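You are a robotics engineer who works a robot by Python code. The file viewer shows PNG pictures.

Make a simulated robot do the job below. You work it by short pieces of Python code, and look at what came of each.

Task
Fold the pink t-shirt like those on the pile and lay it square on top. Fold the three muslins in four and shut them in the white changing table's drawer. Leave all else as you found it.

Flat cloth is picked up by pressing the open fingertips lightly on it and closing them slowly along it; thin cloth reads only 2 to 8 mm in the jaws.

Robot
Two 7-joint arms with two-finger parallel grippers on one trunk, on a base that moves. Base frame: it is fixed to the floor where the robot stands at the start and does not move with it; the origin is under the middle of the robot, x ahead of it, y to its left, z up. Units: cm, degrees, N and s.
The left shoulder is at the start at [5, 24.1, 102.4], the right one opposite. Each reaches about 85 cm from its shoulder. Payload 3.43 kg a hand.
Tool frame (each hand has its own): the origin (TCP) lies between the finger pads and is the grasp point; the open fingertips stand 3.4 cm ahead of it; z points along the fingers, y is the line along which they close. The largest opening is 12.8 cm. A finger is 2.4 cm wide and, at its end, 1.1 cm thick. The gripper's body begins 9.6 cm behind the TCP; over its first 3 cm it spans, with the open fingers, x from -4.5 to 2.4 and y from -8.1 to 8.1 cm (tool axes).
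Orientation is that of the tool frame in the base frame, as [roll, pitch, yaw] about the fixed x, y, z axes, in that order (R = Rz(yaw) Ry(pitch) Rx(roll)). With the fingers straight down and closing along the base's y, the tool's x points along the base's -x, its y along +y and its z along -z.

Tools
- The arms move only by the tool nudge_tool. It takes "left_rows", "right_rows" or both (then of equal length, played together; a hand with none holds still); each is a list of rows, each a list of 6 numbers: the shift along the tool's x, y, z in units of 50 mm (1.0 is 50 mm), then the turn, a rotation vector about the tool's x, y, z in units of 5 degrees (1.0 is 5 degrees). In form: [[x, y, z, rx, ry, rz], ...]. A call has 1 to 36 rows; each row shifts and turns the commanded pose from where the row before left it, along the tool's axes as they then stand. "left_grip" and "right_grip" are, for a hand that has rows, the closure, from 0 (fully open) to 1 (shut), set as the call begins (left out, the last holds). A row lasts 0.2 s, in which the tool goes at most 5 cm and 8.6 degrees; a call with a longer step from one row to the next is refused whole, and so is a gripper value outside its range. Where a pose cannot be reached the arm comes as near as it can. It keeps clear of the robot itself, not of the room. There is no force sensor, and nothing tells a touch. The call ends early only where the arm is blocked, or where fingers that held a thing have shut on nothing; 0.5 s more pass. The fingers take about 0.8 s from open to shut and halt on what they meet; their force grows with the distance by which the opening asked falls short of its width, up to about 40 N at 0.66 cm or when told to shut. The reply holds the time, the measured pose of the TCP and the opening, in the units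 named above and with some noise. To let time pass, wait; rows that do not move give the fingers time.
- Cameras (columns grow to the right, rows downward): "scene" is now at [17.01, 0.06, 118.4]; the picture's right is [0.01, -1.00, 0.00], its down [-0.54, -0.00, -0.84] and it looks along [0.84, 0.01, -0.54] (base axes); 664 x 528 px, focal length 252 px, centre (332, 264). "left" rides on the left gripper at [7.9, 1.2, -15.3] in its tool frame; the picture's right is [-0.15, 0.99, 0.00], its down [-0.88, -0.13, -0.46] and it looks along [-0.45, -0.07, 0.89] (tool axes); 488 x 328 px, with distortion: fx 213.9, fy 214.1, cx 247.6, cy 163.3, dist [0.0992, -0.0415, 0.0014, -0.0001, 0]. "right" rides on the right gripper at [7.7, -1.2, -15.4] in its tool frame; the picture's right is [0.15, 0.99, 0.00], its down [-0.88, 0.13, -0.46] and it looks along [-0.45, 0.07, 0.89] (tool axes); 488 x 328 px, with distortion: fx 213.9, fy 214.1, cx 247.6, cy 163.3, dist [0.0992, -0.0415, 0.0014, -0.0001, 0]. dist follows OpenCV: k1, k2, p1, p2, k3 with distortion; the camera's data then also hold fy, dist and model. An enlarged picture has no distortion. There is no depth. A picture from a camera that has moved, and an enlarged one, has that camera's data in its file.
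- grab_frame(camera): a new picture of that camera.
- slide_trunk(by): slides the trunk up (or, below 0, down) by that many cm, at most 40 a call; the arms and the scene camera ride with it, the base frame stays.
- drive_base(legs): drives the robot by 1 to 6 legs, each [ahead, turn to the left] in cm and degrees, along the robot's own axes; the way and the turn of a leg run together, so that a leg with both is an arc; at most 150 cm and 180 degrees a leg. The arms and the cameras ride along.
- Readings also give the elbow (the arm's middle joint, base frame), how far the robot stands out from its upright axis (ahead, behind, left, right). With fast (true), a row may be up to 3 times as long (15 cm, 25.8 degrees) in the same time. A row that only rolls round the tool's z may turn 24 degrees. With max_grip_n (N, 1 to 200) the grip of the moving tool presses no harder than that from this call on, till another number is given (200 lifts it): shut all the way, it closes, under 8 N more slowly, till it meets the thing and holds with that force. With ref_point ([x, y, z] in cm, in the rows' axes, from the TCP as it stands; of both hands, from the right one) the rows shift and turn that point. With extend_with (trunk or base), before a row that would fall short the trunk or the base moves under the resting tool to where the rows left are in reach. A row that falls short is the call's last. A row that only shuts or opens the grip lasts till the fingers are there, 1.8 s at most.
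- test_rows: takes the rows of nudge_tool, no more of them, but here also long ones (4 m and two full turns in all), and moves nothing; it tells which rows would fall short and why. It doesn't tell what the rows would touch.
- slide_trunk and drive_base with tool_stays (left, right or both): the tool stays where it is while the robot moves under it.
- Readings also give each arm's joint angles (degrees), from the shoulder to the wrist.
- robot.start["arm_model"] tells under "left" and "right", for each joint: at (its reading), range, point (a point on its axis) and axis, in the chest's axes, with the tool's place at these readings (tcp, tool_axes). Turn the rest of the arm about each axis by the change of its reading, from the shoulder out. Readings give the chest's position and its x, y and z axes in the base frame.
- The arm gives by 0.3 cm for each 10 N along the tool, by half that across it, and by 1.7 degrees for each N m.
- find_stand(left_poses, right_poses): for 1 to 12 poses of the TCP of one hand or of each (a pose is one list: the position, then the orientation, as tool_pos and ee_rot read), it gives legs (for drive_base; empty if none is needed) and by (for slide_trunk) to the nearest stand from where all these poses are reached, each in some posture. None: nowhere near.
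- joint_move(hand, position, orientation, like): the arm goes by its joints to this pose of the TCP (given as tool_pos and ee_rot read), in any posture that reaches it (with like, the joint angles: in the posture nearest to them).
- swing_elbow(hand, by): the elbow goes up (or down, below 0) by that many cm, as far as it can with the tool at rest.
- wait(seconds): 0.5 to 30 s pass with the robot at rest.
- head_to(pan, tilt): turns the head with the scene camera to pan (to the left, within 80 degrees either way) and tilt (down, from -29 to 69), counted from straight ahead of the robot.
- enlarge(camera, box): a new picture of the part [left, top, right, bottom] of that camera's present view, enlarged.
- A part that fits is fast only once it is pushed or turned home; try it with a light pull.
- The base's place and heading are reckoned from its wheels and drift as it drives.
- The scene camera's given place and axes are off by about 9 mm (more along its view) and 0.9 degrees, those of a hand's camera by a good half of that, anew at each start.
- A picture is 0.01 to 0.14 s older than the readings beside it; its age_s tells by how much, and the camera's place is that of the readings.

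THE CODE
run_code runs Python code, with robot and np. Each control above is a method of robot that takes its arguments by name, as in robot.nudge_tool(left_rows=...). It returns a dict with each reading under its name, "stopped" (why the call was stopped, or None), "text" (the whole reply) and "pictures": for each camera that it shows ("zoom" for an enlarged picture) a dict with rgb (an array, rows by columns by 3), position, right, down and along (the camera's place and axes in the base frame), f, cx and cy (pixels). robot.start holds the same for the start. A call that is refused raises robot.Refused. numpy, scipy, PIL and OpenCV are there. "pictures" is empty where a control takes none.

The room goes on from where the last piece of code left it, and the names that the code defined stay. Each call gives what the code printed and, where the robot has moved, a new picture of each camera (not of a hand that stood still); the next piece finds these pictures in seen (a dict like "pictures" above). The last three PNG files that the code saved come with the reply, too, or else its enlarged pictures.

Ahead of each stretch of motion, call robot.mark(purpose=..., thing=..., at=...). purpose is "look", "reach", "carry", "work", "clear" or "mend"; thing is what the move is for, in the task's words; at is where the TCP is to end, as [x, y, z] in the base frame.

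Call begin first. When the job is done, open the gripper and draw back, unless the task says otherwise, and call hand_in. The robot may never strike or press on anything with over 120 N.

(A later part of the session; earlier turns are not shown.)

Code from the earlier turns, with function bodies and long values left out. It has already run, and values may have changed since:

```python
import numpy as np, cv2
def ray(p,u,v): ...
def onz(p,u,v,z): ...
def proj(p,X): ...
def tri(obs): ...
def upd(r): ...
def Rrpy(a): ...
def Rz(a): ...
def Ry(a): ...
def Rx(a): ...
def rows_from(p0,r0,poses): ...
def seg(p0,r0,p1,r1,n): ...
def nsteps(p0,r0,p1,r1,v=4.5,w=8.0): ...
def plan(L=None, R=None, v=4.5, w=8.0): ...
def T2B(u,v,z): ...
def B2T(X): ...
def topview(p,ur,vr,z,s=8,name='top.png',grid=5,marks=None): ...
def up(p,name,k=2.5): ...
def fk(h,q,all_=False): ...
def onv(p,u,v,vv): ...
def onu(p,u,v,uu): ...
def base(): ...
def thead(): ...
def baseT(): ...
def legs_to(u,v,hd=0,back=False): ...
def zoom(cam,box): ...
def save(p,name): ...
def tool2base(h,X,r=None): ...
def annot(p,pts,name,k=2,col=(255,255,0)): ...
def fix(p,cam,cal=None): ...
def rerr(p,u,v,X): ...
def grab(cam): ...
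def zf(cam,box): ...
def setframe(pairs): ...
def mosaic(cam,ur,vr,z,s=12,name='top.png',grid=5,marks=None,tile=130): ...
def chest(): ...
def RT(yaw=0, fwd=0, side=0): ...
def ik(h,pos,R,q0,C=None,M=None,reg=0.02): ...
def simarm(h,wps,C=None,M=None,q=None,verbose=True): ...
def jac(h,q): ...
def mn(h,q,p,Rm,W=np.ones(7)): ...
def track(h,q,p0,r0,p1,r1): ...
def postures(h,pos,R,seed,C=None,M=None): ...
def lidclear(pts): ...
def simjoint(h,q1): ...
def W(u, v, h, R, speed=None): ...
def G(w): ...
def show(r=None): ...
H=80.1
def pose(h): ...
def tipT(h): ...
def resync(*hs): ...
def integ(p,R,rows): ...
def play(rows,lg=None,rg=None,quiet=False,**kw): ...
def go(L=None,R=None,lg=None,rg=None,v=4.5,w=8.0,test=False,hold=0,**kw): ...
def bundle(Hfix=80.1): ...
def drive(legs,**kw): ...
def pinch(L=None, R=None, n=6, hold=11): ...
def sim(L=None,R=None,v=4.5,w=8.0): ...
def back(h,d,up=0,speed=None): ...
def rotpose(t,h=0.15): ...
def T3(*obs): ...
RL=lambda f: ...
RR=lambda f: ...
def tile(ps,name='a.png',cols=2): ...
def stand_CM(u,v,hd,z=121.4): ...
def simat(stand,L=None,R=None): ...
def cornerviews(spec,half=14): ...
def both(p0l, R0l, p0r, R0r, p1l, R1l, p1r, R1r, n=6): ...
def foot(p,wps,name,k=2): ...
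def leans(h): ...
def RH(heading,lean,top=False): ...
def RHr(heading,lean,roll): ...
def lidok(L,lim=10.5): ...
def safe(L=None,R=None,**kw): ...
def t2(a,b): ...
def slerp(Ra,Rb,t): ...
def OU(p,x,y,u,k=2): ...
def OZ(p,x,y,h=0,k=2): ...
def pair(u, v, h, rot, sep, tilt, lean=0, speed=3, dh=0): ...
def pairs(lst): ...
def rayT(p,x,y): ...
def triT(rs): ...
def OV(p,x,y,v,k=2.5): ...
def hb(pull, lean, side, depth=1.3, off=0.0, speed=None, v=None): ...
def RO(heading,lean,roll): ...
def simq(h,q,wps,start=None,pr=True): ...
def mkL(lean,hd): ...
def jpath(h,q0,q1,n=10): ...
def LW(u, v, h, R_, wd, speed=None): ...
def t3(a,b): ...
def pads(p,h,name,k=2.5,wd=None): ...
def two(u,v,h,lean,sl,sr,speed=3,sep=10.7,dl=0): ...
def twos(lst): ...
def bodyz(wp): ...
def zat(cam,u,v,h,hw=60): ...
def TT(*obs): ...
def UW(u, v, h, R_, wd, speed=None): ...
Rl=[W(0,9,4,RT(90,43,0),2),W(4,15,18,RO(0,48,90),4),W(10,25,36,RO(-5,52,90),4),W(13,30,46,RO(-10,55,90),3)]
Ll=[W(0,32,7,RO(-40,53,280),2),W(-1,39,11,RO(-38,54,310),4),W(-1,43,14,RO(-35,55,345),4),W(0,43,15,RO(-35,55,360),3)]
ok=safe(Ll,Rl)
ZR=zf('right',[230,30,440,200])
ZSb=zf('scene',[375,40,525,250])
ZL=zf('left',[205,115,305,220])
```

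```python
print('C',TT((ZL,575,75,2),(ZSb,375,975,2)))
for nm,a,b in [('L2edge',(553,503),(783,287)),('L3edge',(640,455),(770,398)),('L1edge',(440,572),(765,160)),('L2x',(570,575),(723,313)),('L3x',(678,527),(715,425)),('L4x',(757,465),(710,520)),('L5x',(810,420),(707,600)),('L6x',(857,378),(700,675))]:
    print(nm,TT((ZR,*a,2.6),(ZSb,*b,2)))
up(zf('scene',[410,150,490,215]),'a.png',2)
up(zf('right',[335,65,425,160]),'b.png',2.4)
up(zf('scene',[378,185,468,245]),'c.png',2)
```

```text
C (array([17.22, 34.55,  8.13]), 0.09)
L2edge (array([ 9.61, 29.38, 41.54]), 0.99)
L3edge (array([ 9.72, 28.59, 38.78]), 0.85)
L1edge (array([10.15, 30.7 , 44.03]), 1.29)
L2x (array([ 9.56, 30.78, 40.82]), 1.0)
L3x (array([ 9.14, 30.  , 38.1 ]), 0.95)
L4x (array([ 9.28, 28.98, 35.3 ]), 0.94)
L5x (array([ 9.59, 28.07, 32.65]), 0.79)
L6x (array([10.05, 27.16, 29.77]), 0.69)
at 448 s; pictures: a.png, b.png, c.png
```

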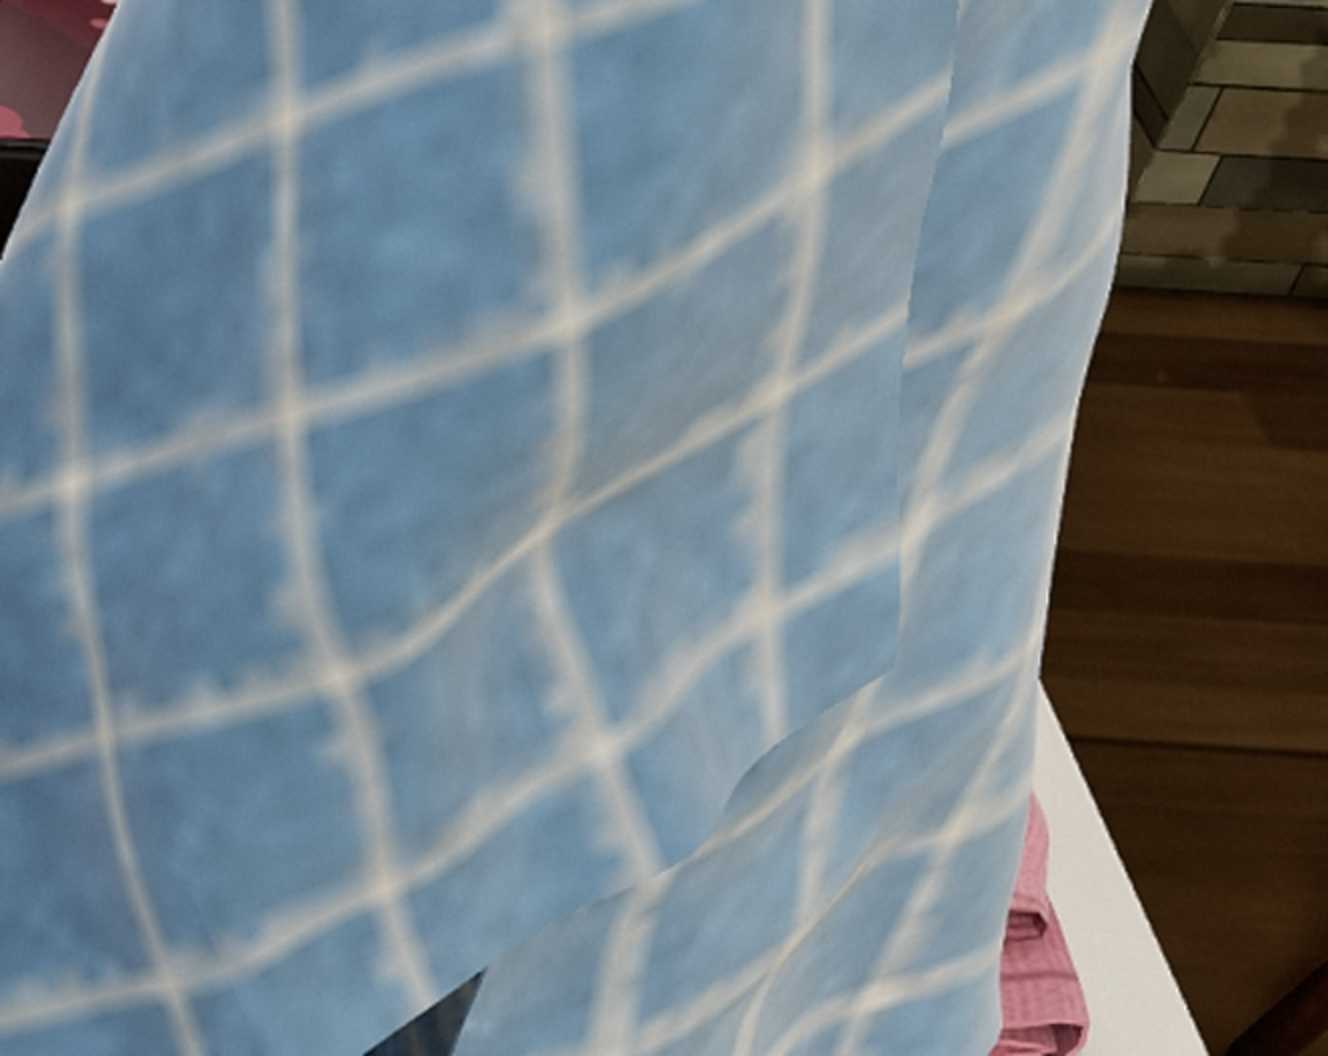

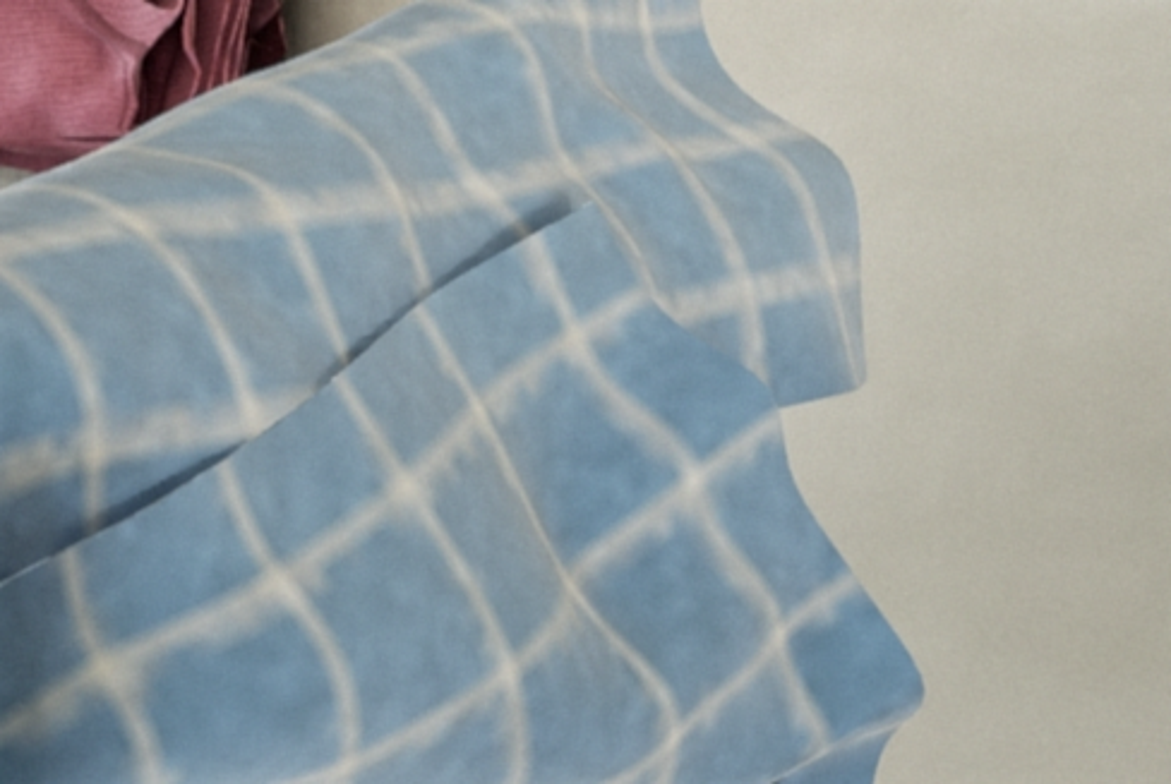

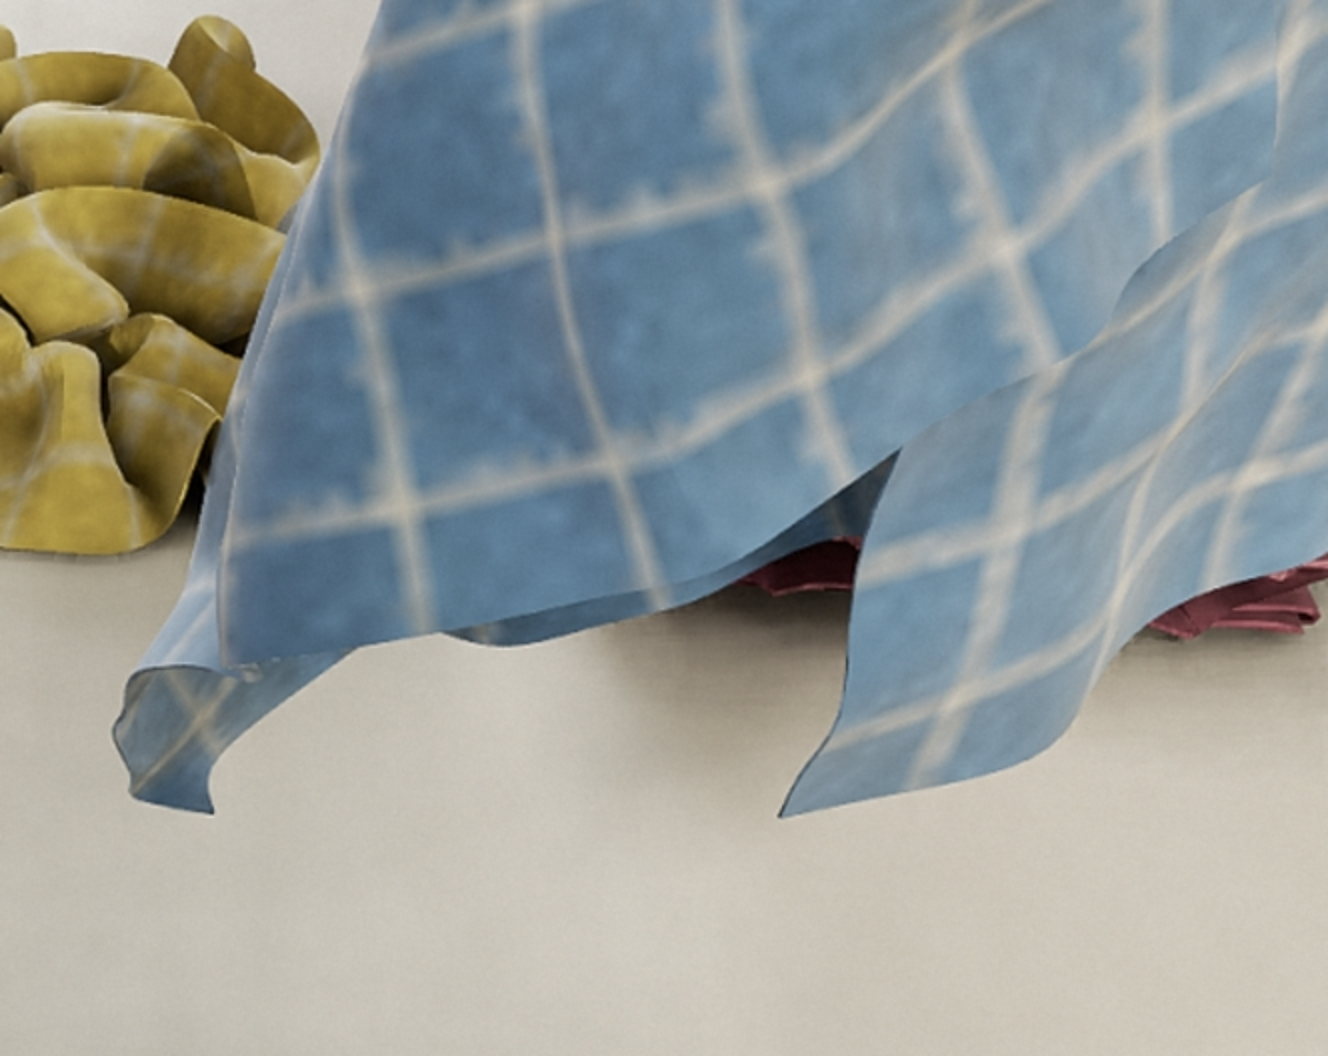

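```python
ZSc=zf('scene',[378,185,468,245]); ZRc=zf('right',[325,60,425,190]); up(ZRc,'a.png',2.4)
def match(pa,xa,ya,ka,pb,poly,kb):
    P=np.concatenate([np.linspace(a,b,30) for a,b in zip(poly[:-1],poly[1:])]); res=[TT((pa,xa,ya,ka),(pb,x,y,kb)) for x,y in P]
    e=np.array([r[1] for r in res]); i=np.argmin(e); return res[i],P[i].round()
edge1=np.array([(1275,180),(904,450),(740,575),(660,597),(440,632),(222,662),(245,675),(135,672),(112,735),(130,795),(213,813)],float)
for pt in [(975,420),(1030,520),(1066,592),(1040,620),(1025,700),(1010,737)]: print(pt,match(ZR,*pt,2.6,ZSc,edge1,2))
print('left cam')
for pt in [(330,612),(400,560),(490,480),(492,405),(560,340),(605,275)]: print(pt,match(ZL,*pt,2,ZSc,edge1,2))
edgeB=np.array([(780,817),(838,720),(850,610),(900,450)],float)
for pt in [(1029,407),(1005,413),(980,418)]: print('B',pt,match(ZR,*pt,2.6,ZSc,edgeB,2))
for pt in [(275,470),(298,520),(303,610)]: print('Bl',pt,match(ZL,*pt,2,ZSc,edgeB,2))
edge2=np.array([(213,813),(210,770),(355,650),(440,635),(520,645),(740,580),(860,535)],float)
for pt in [(585,130),(545,185),(500,215),(400,335),(295,375)]: print('e2',pt,match(ZL,*pt,2,ZSc,edge2,2))
```

```text
(975, 420) ((array([ 8.45, 27.55, 25.64]), 0.0), array([1083.,  320.]))
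(1030, 520) ((array([ 7.36, 30.05, 23.45]), 0.0), array([842., 497.]))
(1066, 592) ((array([ 6.38, 31.86, 22.57]), 0.0), array([690., 589.]))
(1040, 620) ((array([ 7.04, 32.96, 21.54]), 0.01), array([577., 610.]))
(1025, 700) ((array([ 8.23, 36.72, 16.32]), 0.0), array([213., 813.]))
(1010, 737) ((array([ 7.41, 37.  , 19.71]), 0.0), array([244., 675.]))
left cam
(330, 612) ((array([ 6.51, 32.8 , 22.11]), 0.01), array([607., 605.]))
(400, 560) ((array([ 3.24, 38.01, 20.94]), 0.0), array([204., 811.]))
(490, 480) ((array([ 7.52, 37.  , 19.63]), 0.0), array([242., 673.]))
(492, 405) ((array([10.41, 35.1 , 17.81]), 0.0), array([335., 646.]))
(560, 340) ((array([ 9.07, 38.2 , 16.76]), 0.0), array([115., 745.]))
(605, 275) ((array([12.98, 37.16, 14.86]), 0.0), array([150., 672.]))
B (1029, 407) ((array([10.43, 27.67, 16.2 ]), 0.0), array([812., 763.]))
B (1005, 413) ((array([10.4 , 27.8 , 18.04]), 0.0), array([843., 671.]))
B (980, 418) ((array([10.68, 27.95, 19.04]), 0.0), array([852., 604.]))
Bl (275, 470) ((array([ 9.73, 28.08, 18.6 ]), 0.0), array([843., 671.]))
Bl (298, 520) ((array([10.27, 28.19, 19.98]), 0.01), array([862., 571.]))
Bl (303, 610) ((array([ 9.82, 28.53, 22.34]), 0.0), array([898., 456.]))
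e2 (585, 130) ((array([21.39, 31.95,  8.45]), 0.01), array([350., 654.]))
e2 (545, 185) ((array([13.09, 35.66, 12.16]), 0.0), array([212., 800.]))
e2 (500, 215) ((array([18.75, 30.03, 11.15]), 0.01), array([506., 643.]))
e2 (400, 335) ((array([17.24, 26.55, 14.48]), 0.0), array([781., 564.]))
e2 (295, 375) ((array([14.43, 25.8 , 16.18]), 1.13), array([856., 537.]))
at 448 s; pictures: a.png
```

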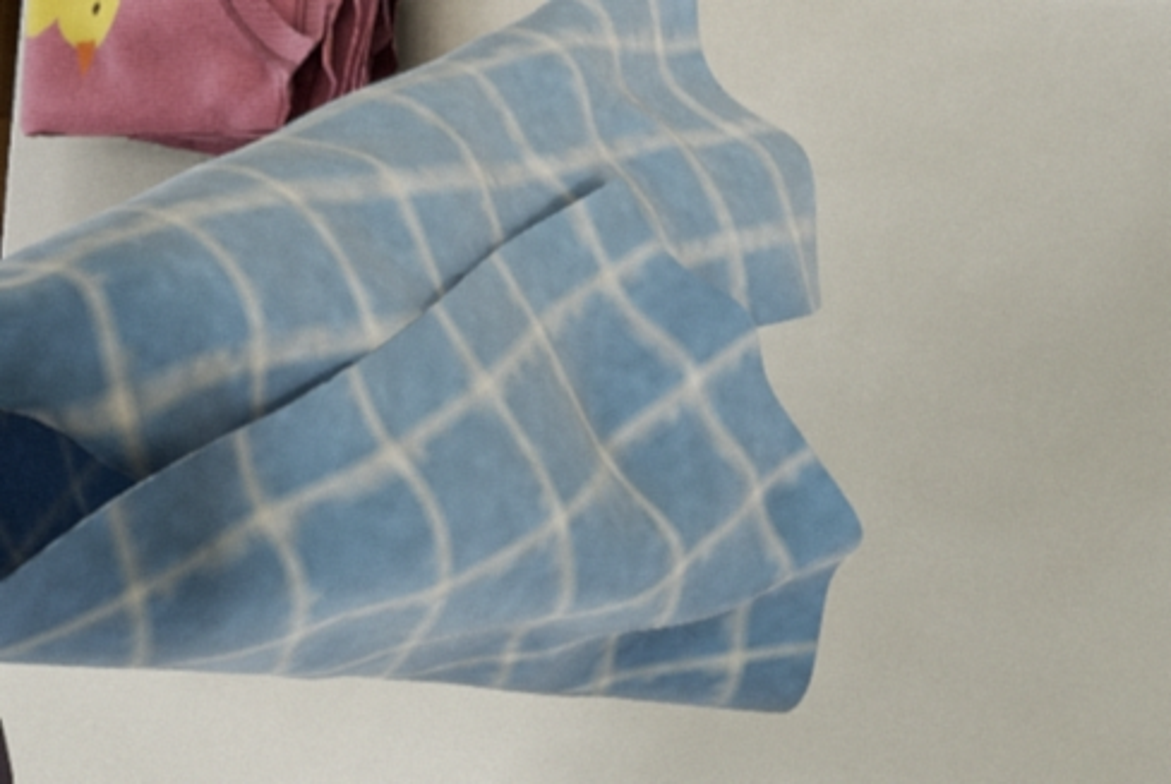

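```python
RB=RO(-58,94,360)
def along(t,R_,d,speed=None):
    z=R_.apply([0,0,1]); x=B2T(T2B(t[0],t[1],H+t[2])+z*d); return W(x[0],x[1],x[2]-H,R_,speed)
tB=(11.5,25.4,17.0)
Lp=[along(tB,RO(-55,88,360),-13,3),along(tB,RB,-5.5,2.5)]
sim(Lp+[along(tB,RB,0)],None); ok=safe(Lp+[along(tB,RB,0)],None); print(ok)
if ok:
    robot.mark(purpose='reach',thing='blue muslin corner',at=list(map(float,along(tB,RB,0)[0])))
    go(Lp,None,lg=G(3.8))
    ZL=zf('left',[185,85,315,220]); pads(ZL,'left','a.png',2); ZS=zat('scene',10,28,17,50); foot(ZS,[(along(tB,RB,0),3.8)],'b.png',1.6)
```

```text
l [ 2.1 38.8 97.7] q [ 35  32 -67 104 -25  -8  69] err 0.0 elbow [-27.  84.  99.] wrist [-11.  58.  98.] lid 17.6
l [ 6.8 32.9 96.5] q [ 32  14 -57  82 -30   8  65] err 0.0 elbow [-26.  75.  96.] wrist [-6. 53. 95.] lid 24.5
l [ 9.7 28.3 96.9] q [ 37   4 -56  69 -31  11  63] err 0.0 elbow [-23.  70.  97.] wrist [-3. 48. 95.] lid 32.1
11 rows: every row is in reach
True
t 450.2 stopped None
  left tip [ 8.5  29.99 16.54] w 3.76 q [ 33  14 -58  82 -26   8  62] elbow [-25.  75.  96.]
  right tip [13.04 30.05 46.02] w 0.2 q [117  32 -86 102  62 -92 -14] elbow [-19.   6. 134.]
at 450 s; pictures: scene, left, a.png, b.png
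```

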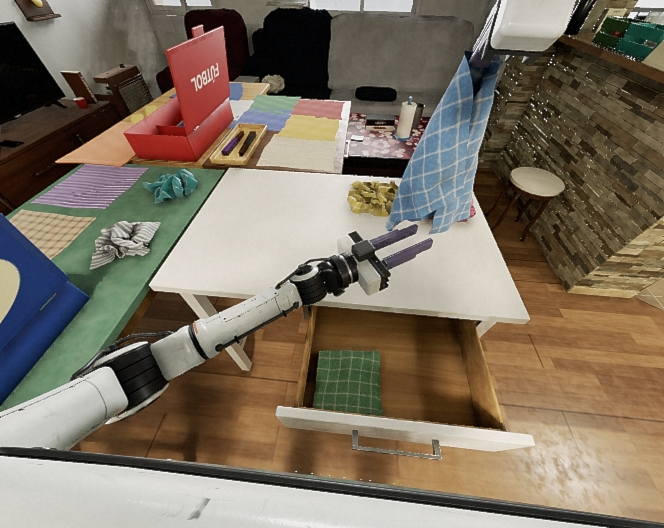

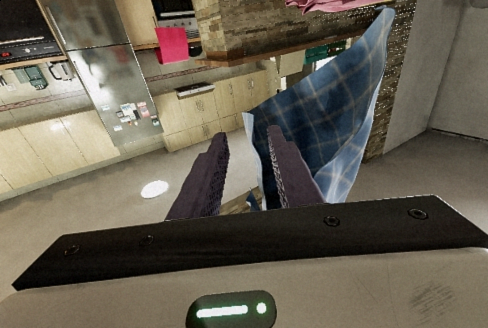

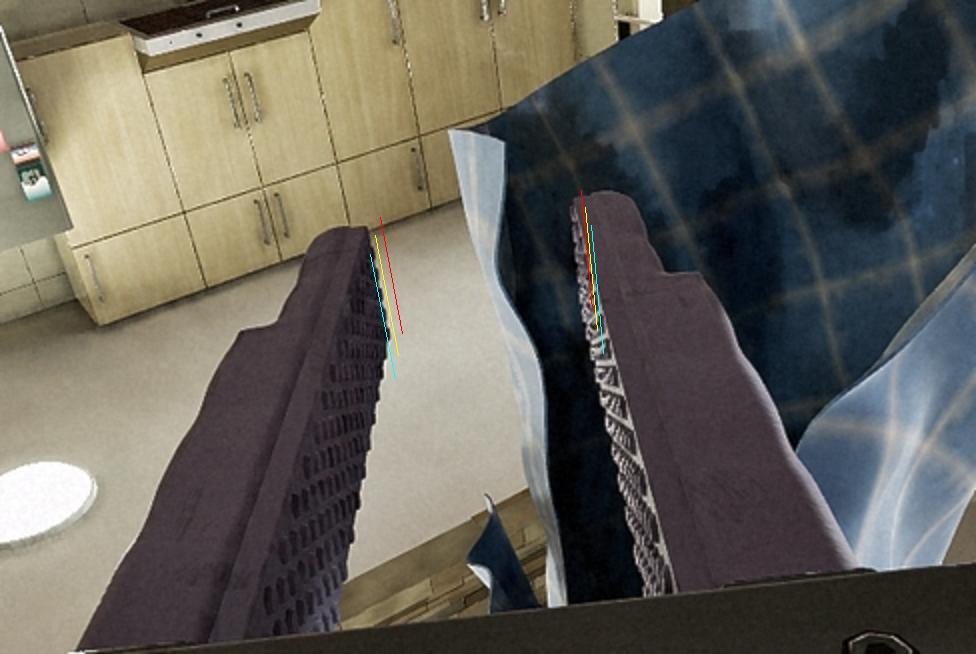

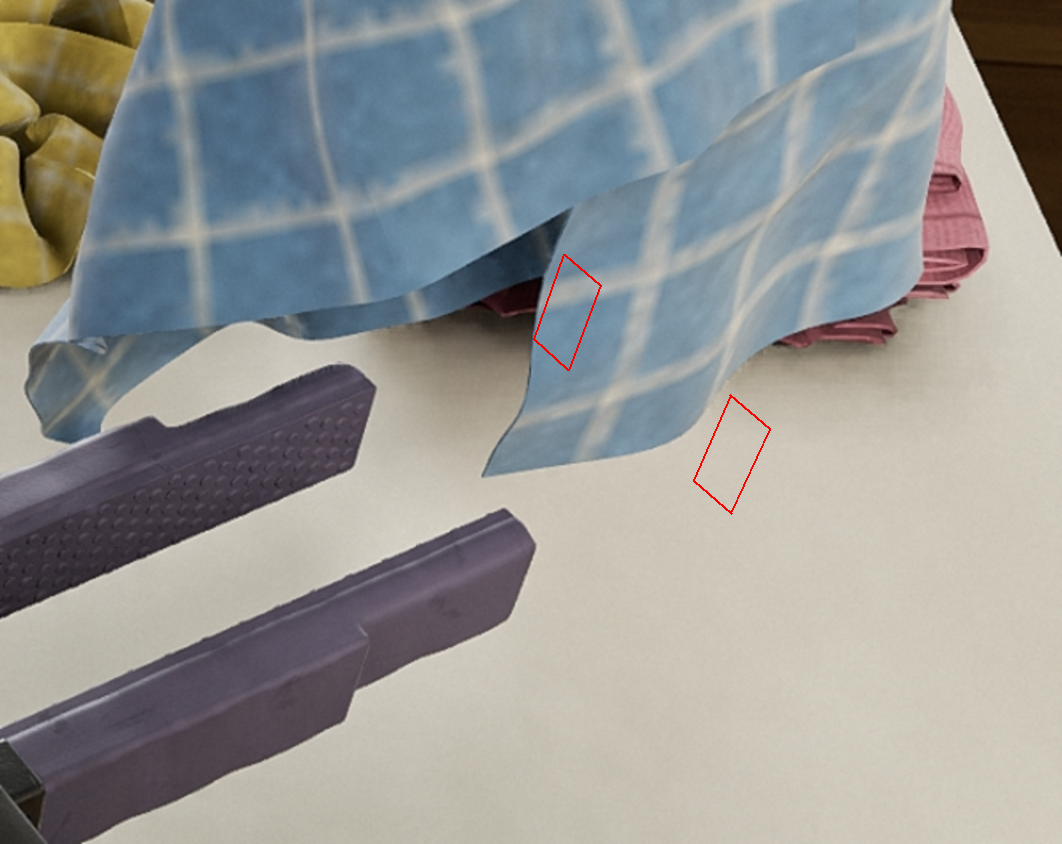

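```python
Bp,e=TT((ZL,448,128,2),(ZS,483,477,1.6)); print(Bp,e)
p_,R_=along(tB,RB,0)[:2]; print('B in tool',R_.inv().apply(T2B(Bp[0],Bp[1],H+Bp[2])-p_).round(2))
go([along(tB,RB,0,2)],None)
ZL=zf('left',[185,85,315,220]); pads(ZL,'left','a.png',2); ZS=zat('scene',10,28,17,50); up(ZS,'b.png',1.6)
```

```text
[ 9.77 28.05 14.87] 0.67
B in tool [ 1.9  -0.07  0.1 ]
t 451.3 stopped None
  left tip [11.41 25.35 16.9 ] w 3.76 q [ 38   4 -58  69 -26  10  60] elbow [-23.  70.  97.]
  right tip [13.04 30.06 46.02] w 0.2 q [117  32 -86 102  62 -92 -14] elbow [-19.   6. 134.]
at 451 s; pictures: scene, left, a.png, b.png
```

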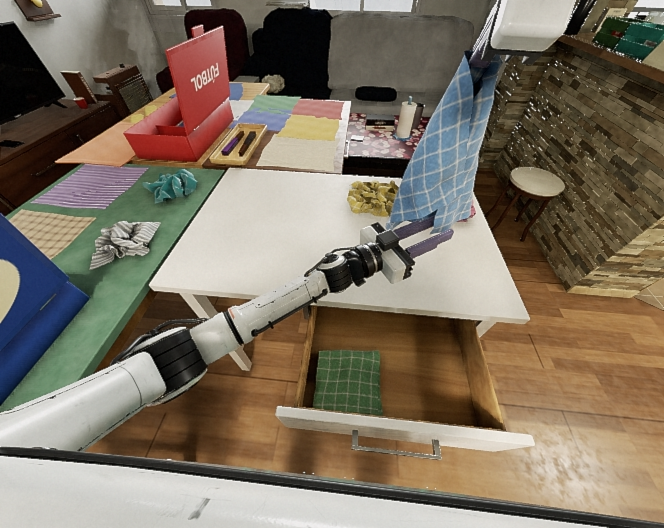

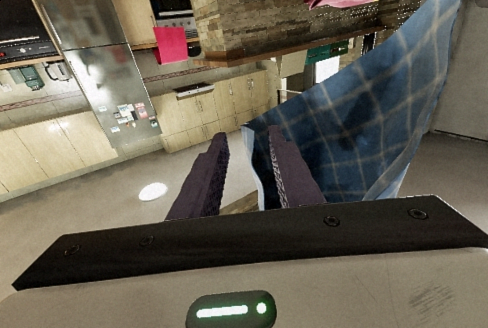

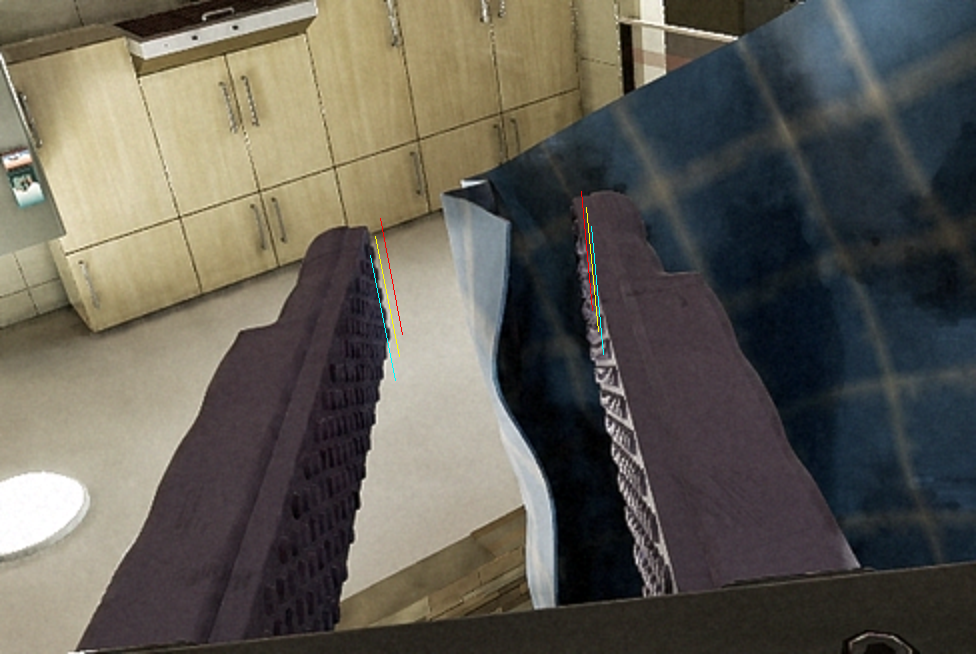

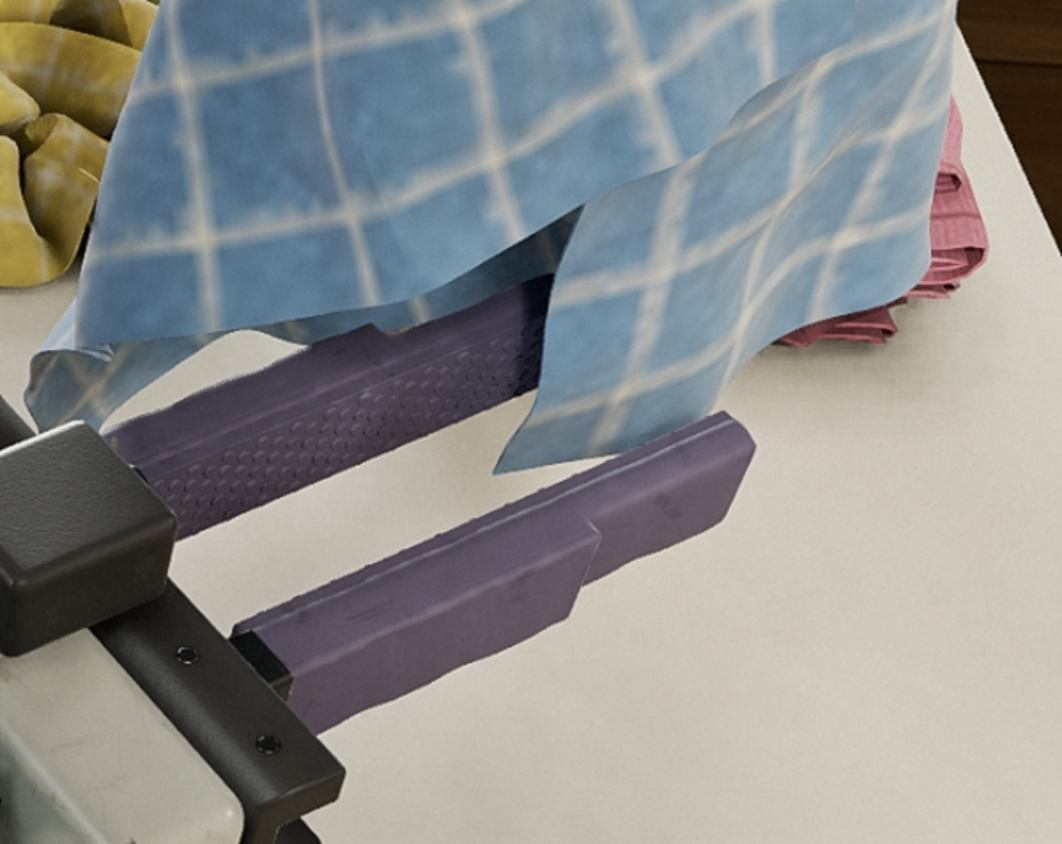

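```python
go([along(tB,RB,0,2)],None,lg=1,hold=3)
def swing(t,d=28.6):
    # tips of both hands while the line between them turns from upright to nearly level
    m=np.array([12.2,27.7,31.5])*(1-t)+np.array([-3,35,33])*t+np.array([0,0,5*np.sin(np.pi*t)])
    a=np.radians(-99*(1-t)+13*t); dv=np.array([-0.055*(1-t),np.cos(a),np.sin(a)])*d/2
    return m+dv,m-dv
RLs=[RO(-60,80,360),RO(-60,64,355),RO(-50,48,340),RO(-35,36,315),RT(270,30,-10)]
RRs=[RT(50,52,0),RT(15,46,12),RT(-20,39,26),RT(-55,32,41),RT(-90,25,55)]
Ls=[];Rs=[]
for t,a,b in zip((.2,.4,.6,.8,1),RLs,RRs):
    l,r=swing(t,28.6-2.5*np.sin(np.pi*t)); Ls.append(W(*l,a,3.5)); Rs.append(W(*r,b,3.5)); print(l.round(1),r.round(1))
sim(Ls,Rs); print(safe(Ls,Rs))
```

```text
t 452.6 stopped None
  left tip [11.41 25.35 16.9 ] w 0.16 q [ 38   4 -58  69 -26  10  60] elbow [-23.  70.  97.]
  right tip [13.04 30.02 46.01] w 0.2 q [117  32 -86 102  62 -92 -14] elbow [-19.   6. 134.]
[ 8.6 32.3 21.5] [ 9.8 26.  47.9]
[ 5.7 38.3 26.2] [ 6.6 23.  47.5]
[ 2.8 43.2 30.2] [ 3.4 20.9 44.1]
[-0.1 46.9 33.4] [ 0.2 20.2 37.9]
[-3.  48.9 36.2] [-3.  21.1 29.8]
l [  6.9  35.2 102.2] q [ 69  28 -91  97  -8 -10  80] err 0.0 elbow [-17.  82. 111.] wrist [ -5.  55. 106.] lid 21.3
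l [  4.2  40.9 107.8] q [ 112   32 -123  111   18  -10   83] err 0.0 elbow [-17.  84. 131.] wrist [ -6.  59. 118.] lid 20.4
l [  1.2  45.2 112.6] q [ 146   20 -142  117   95   -8   24] err 0.1 elbow [-25.  79. 145.] wrist [-10.  59. 128.] lid 30.2
l [ -1.7  48.1 116.3] q [ 150   23 -129  116  112  -36    0] err 0.0 elbow [-27.  80. 146.] wrist [-13.  56. 135.] lid 35.9
l [ -4.7  49.5 119.2] q [ 155   21 -124  116  117  -51  -14] err 0.0 elbow [-30.  79. 148.] wrist [-16.  54. 139.] lid 36.5
r [  7.1  26.  130.1] q [114  45 -75 108  70 -91  10] err 0.0 elbow [-22.   1. 132.] wrist [-12.  26. 145.] 
r [  4.2  22.2 129.9] q [110  56 -66 108  85 -87  33] err 0.0 elbow [-25.  -4. 129.] wrist [-12.  17. 146.] 
r [  1.4  19.4 126.5] q [102  68 -62 107 102 -80  55] err 0.0 elbow [-30.  -7. 125.] wrist [-12.   9. 143.] 
r [ -1.2  17.9 120.1] q [ 90  79 -64 106 122 -70  73] err 0.0 elbow [-35.  -9. 122.] wrist [-11.   2. 135.] 
r [ -3.8  18.3 111.7] q [ 78  85 -73 106 141 -63  86] err 0.0 elbow [-38. -10. 121.] wrist [-10.  -1. 124.] 
28 rows: every row is in reach
True
at 453 s; pictures: scene, left
```

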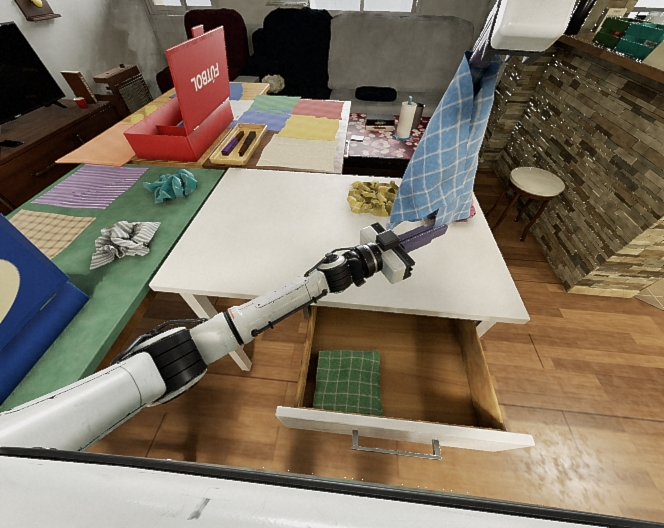

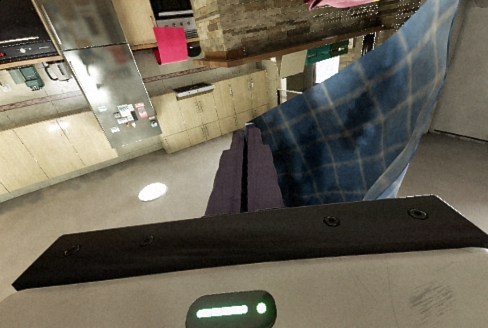

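```python
def swing(t,d=28.6,end=(-4.5,35,24.5),bump=4):
    m=np.array([12.2,27.7,31.5])*(1-t)+np.array(end)*t+np.array([0,0,bump*np.sin(np.pi*t)])
    a=np.radians(-99*(1-t)+13*t); dv=np.array([-0.055*(1-t),np.cos(a),np.sin(a)])*d/2
    return m+dv,m-dv
for RLs in ([RO(-50,66,355),RO(-42,54,340),RO(-32,44,315),RO(-24,36,298),RT(270,30,-10)],
            [RO(-40,72,345),RO(-30,56,325),RO(-22,46,305),RO(-18,40,290),RT(270,35,-10)]):
    Ls=[];Rs=[]
    for t,a,b in zip((.2,.4,.6,.8,1),RLs,RRs):
        l,r=swing(t,28.6-2.5*np.sin(np.pi*t)); Ls.append(W(*l,a,3.5)); Rs.append(W(*r,b,3.5))
    sim(Ls,None)
sim(None,Rs)
```

```text
l [  6.3  34.7 100.7] q [  83   23 -103  103   15  -32   71] err 0.0 elbow [-14.  80. 118.] wrist [ -8.  51. 110.] lid 24.7
l [  3.   40.1 104. ] q [ 105   25 -113  115   37  -42   61] err 0.0 elbow [-15.  81. 128.] wrist [-11.  53. 118.] lid 25.4
l [ -0.1  44.5 106.7] q [ 125   22 -121  122   60  -45   41] err 0.0 elbow [-18.  80. 137.] wrist [-14.  53. 124.] lid 29.3
l [ -3.1  47.7 108.9] q [ 136   22 -122  124   81  -48   20] err 0.0 elbow [-22.  80. 142.] wrist [-16.  53. 128.] lid 34.0
l [ -6.2  49.5 110.7] q [ 141   24 -120  126   93  -52    7] err 0.0 elbow [-24.  80. 143.] wrist [-18.  54. 131.] lid 35.2
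l [  5.8  34.4 100.4] q [ 65  21 -89 106   0 -47  59] err 0.0 elbow [-16.  79. 109.] wrist [-11.  49. 108.] lid 25.5
l [  2.6  39.7 103.9] q [ 84  23 -93 117  29 -68  42] err 0.0 elbow [-14.  80. 118.] wrist [-14.  49. 117.] lid 24.7
l [ -0.4  44.1 106.7] q [ 96  24 -93 122  49 -77  27] err 0.0 elbow [-14.  80. 125.] wrist [-16.  51. 123.] lid 25.5
l [ -3.4  47.6 108.7] q [103  28 -91 127  63 -81  15] err 0.0 elbow [-15.  82. 128.] wrist [-18.  52. 127.] lid 26.3
l [ -6.4  49.5 110.6] q [107  31 -88 130  72 -84   9] err 0.0 elbow [-17.  84. 130.] wrist [-20.  54. 130.] lid 26.3
r [  6.8  26.  127.8] q [112  46 -76 111  68 -90  13] err 0.0 elbow [-22.   0. 131.] wrist [-12.  26. 142.] 
r [  3.6  22.2 125.5] q [105  61 -67 115  82 -83  36] err 0.0 elbow [-27.  -5. 127.] wrist [-13.  17. 142.] 
r [  0.5  19.4 120.5] q [ 95  75 -65 116 100 -71  55] err 0.0 elbow [-33.  -8. 123.] wrist [-13.   9. 137.] 
r [ -2.4  17.9 112.7] q [ 83  86 -71 114 122 -59  66] err 0.0 elbow [-39. -10. 122.] wrist [-12.   2. 128.] 
r [ -5.3  18.3 103.2] q [ 71  87 -82 108 144 -53  72] err 0.0 elbow [-39. -10. 121.] wrist [-11.  -1. 115.]
at 453 s; pictures: none, as the robot has not moved
```

```python
Ls=[];Rs=[]
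for t,a,b in zip((.2,.4,.6,.8,1),RLs,RRs):
    l,r=swing(t,28.4-2.5*np.sin(np.pi*t),end=(-5,35,24),bump=6); Ls.append(W(*l,a,3.5)); Rs.append(W(*r,b,3.5))
if safe(Ls,Rs):
    robot.mark(purpose='work',thing='blue muslin',at=list(map(float,Ls[-1][0])))
    go(Ls,Rs); upd(robot.wait(seconds=0.6))
    ZS=zat('scene',-5,35,14,150); up(ZS,'a.png',2)
```

```text
28 rows: every row is in reach
t 458.7 stopped None
  left tip [-5.03 48.88 27.18] w 0.16 q [110  30 -91 131  73 -83  11] elbow [-17.  83. 131.]
  right tip [-4.93 21.15 20.74] w 0.2 q [ 69  88 -80 108 145 -52  71] elbow [-40. -10. 121.]
at 460 s; pictures: scene, right, left, a.png
```

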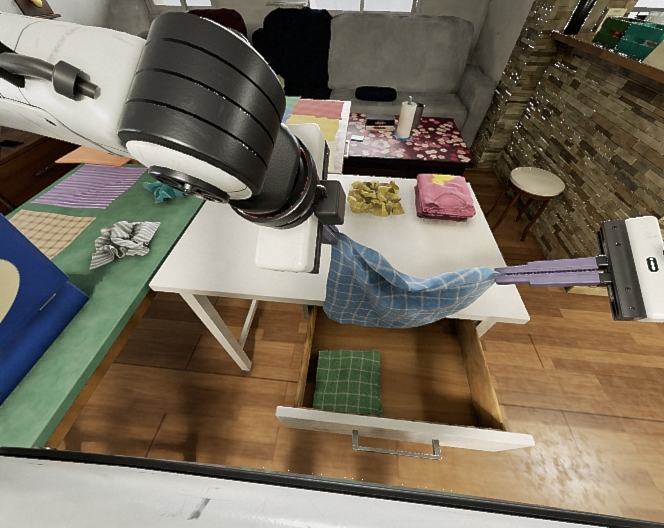

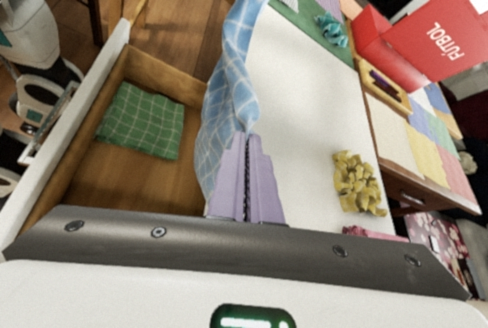

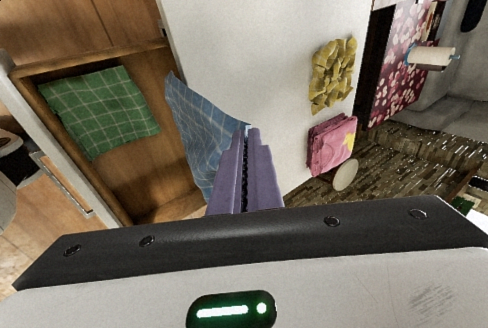

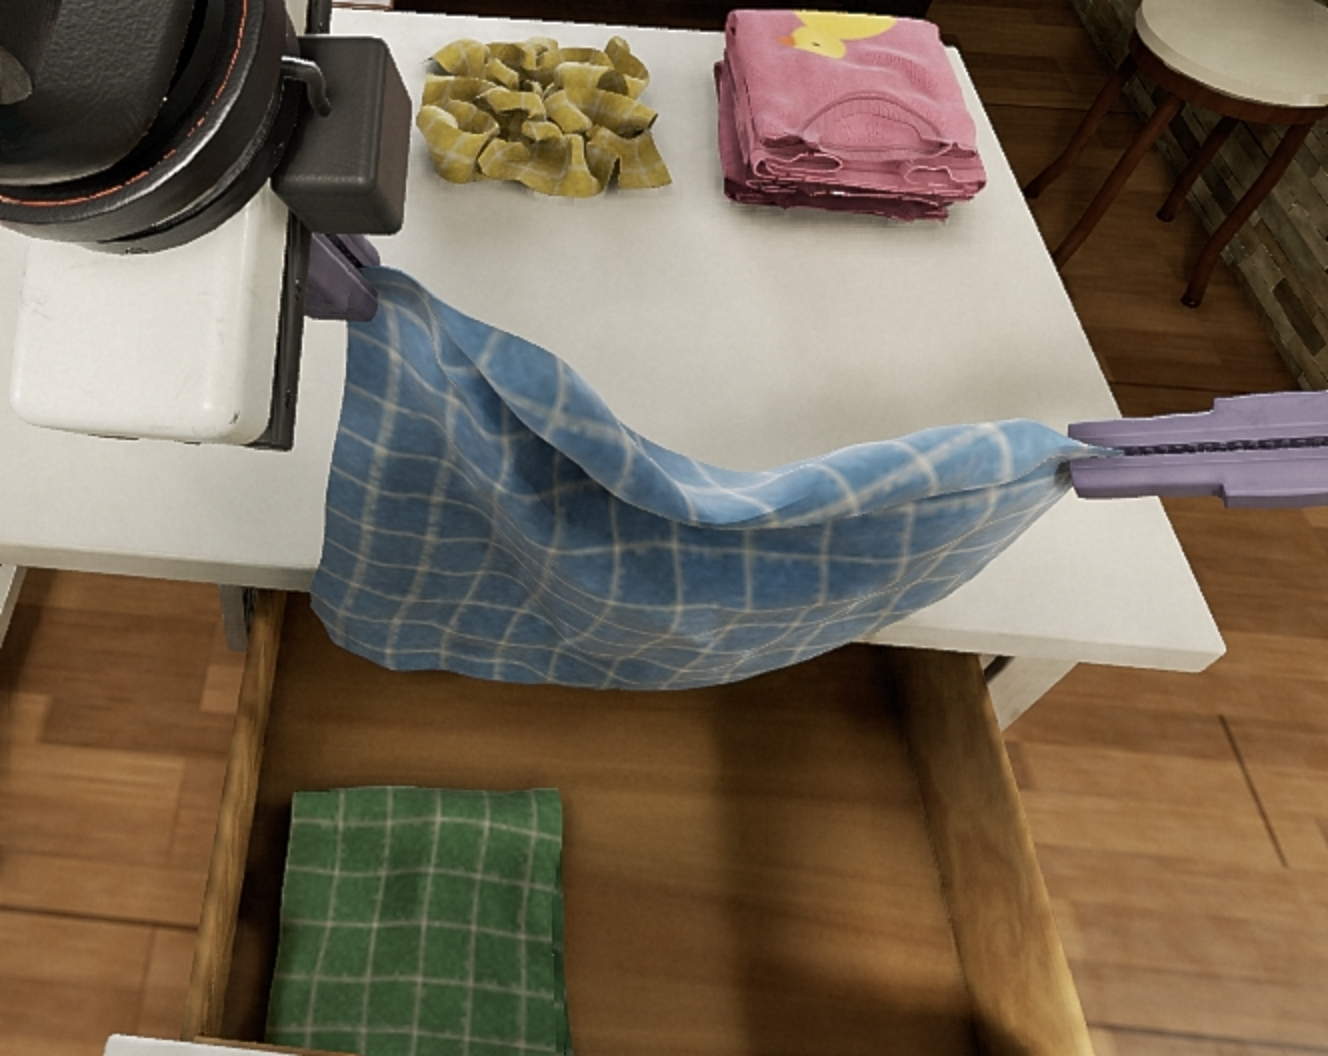

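```python
ZSd=zf('scene',[400,275,490,340]); up(ZSd,'a.png',1.7)
ZL=zf('left',[130,50,290,220]); up(ZL,'b.png',2.2)
ZR=zf('right',[150,60,310,225]); up(ZR,'c.png',2.2)
PL=grab('left'); print('C',TT((PL,171,72,1),(ZS,312,603,2)))
```

```text
C (array([-2.48, 50.7 ,  0.63]), 0.13)
at 460 s; pictures: a.png, b.png, c.png
```

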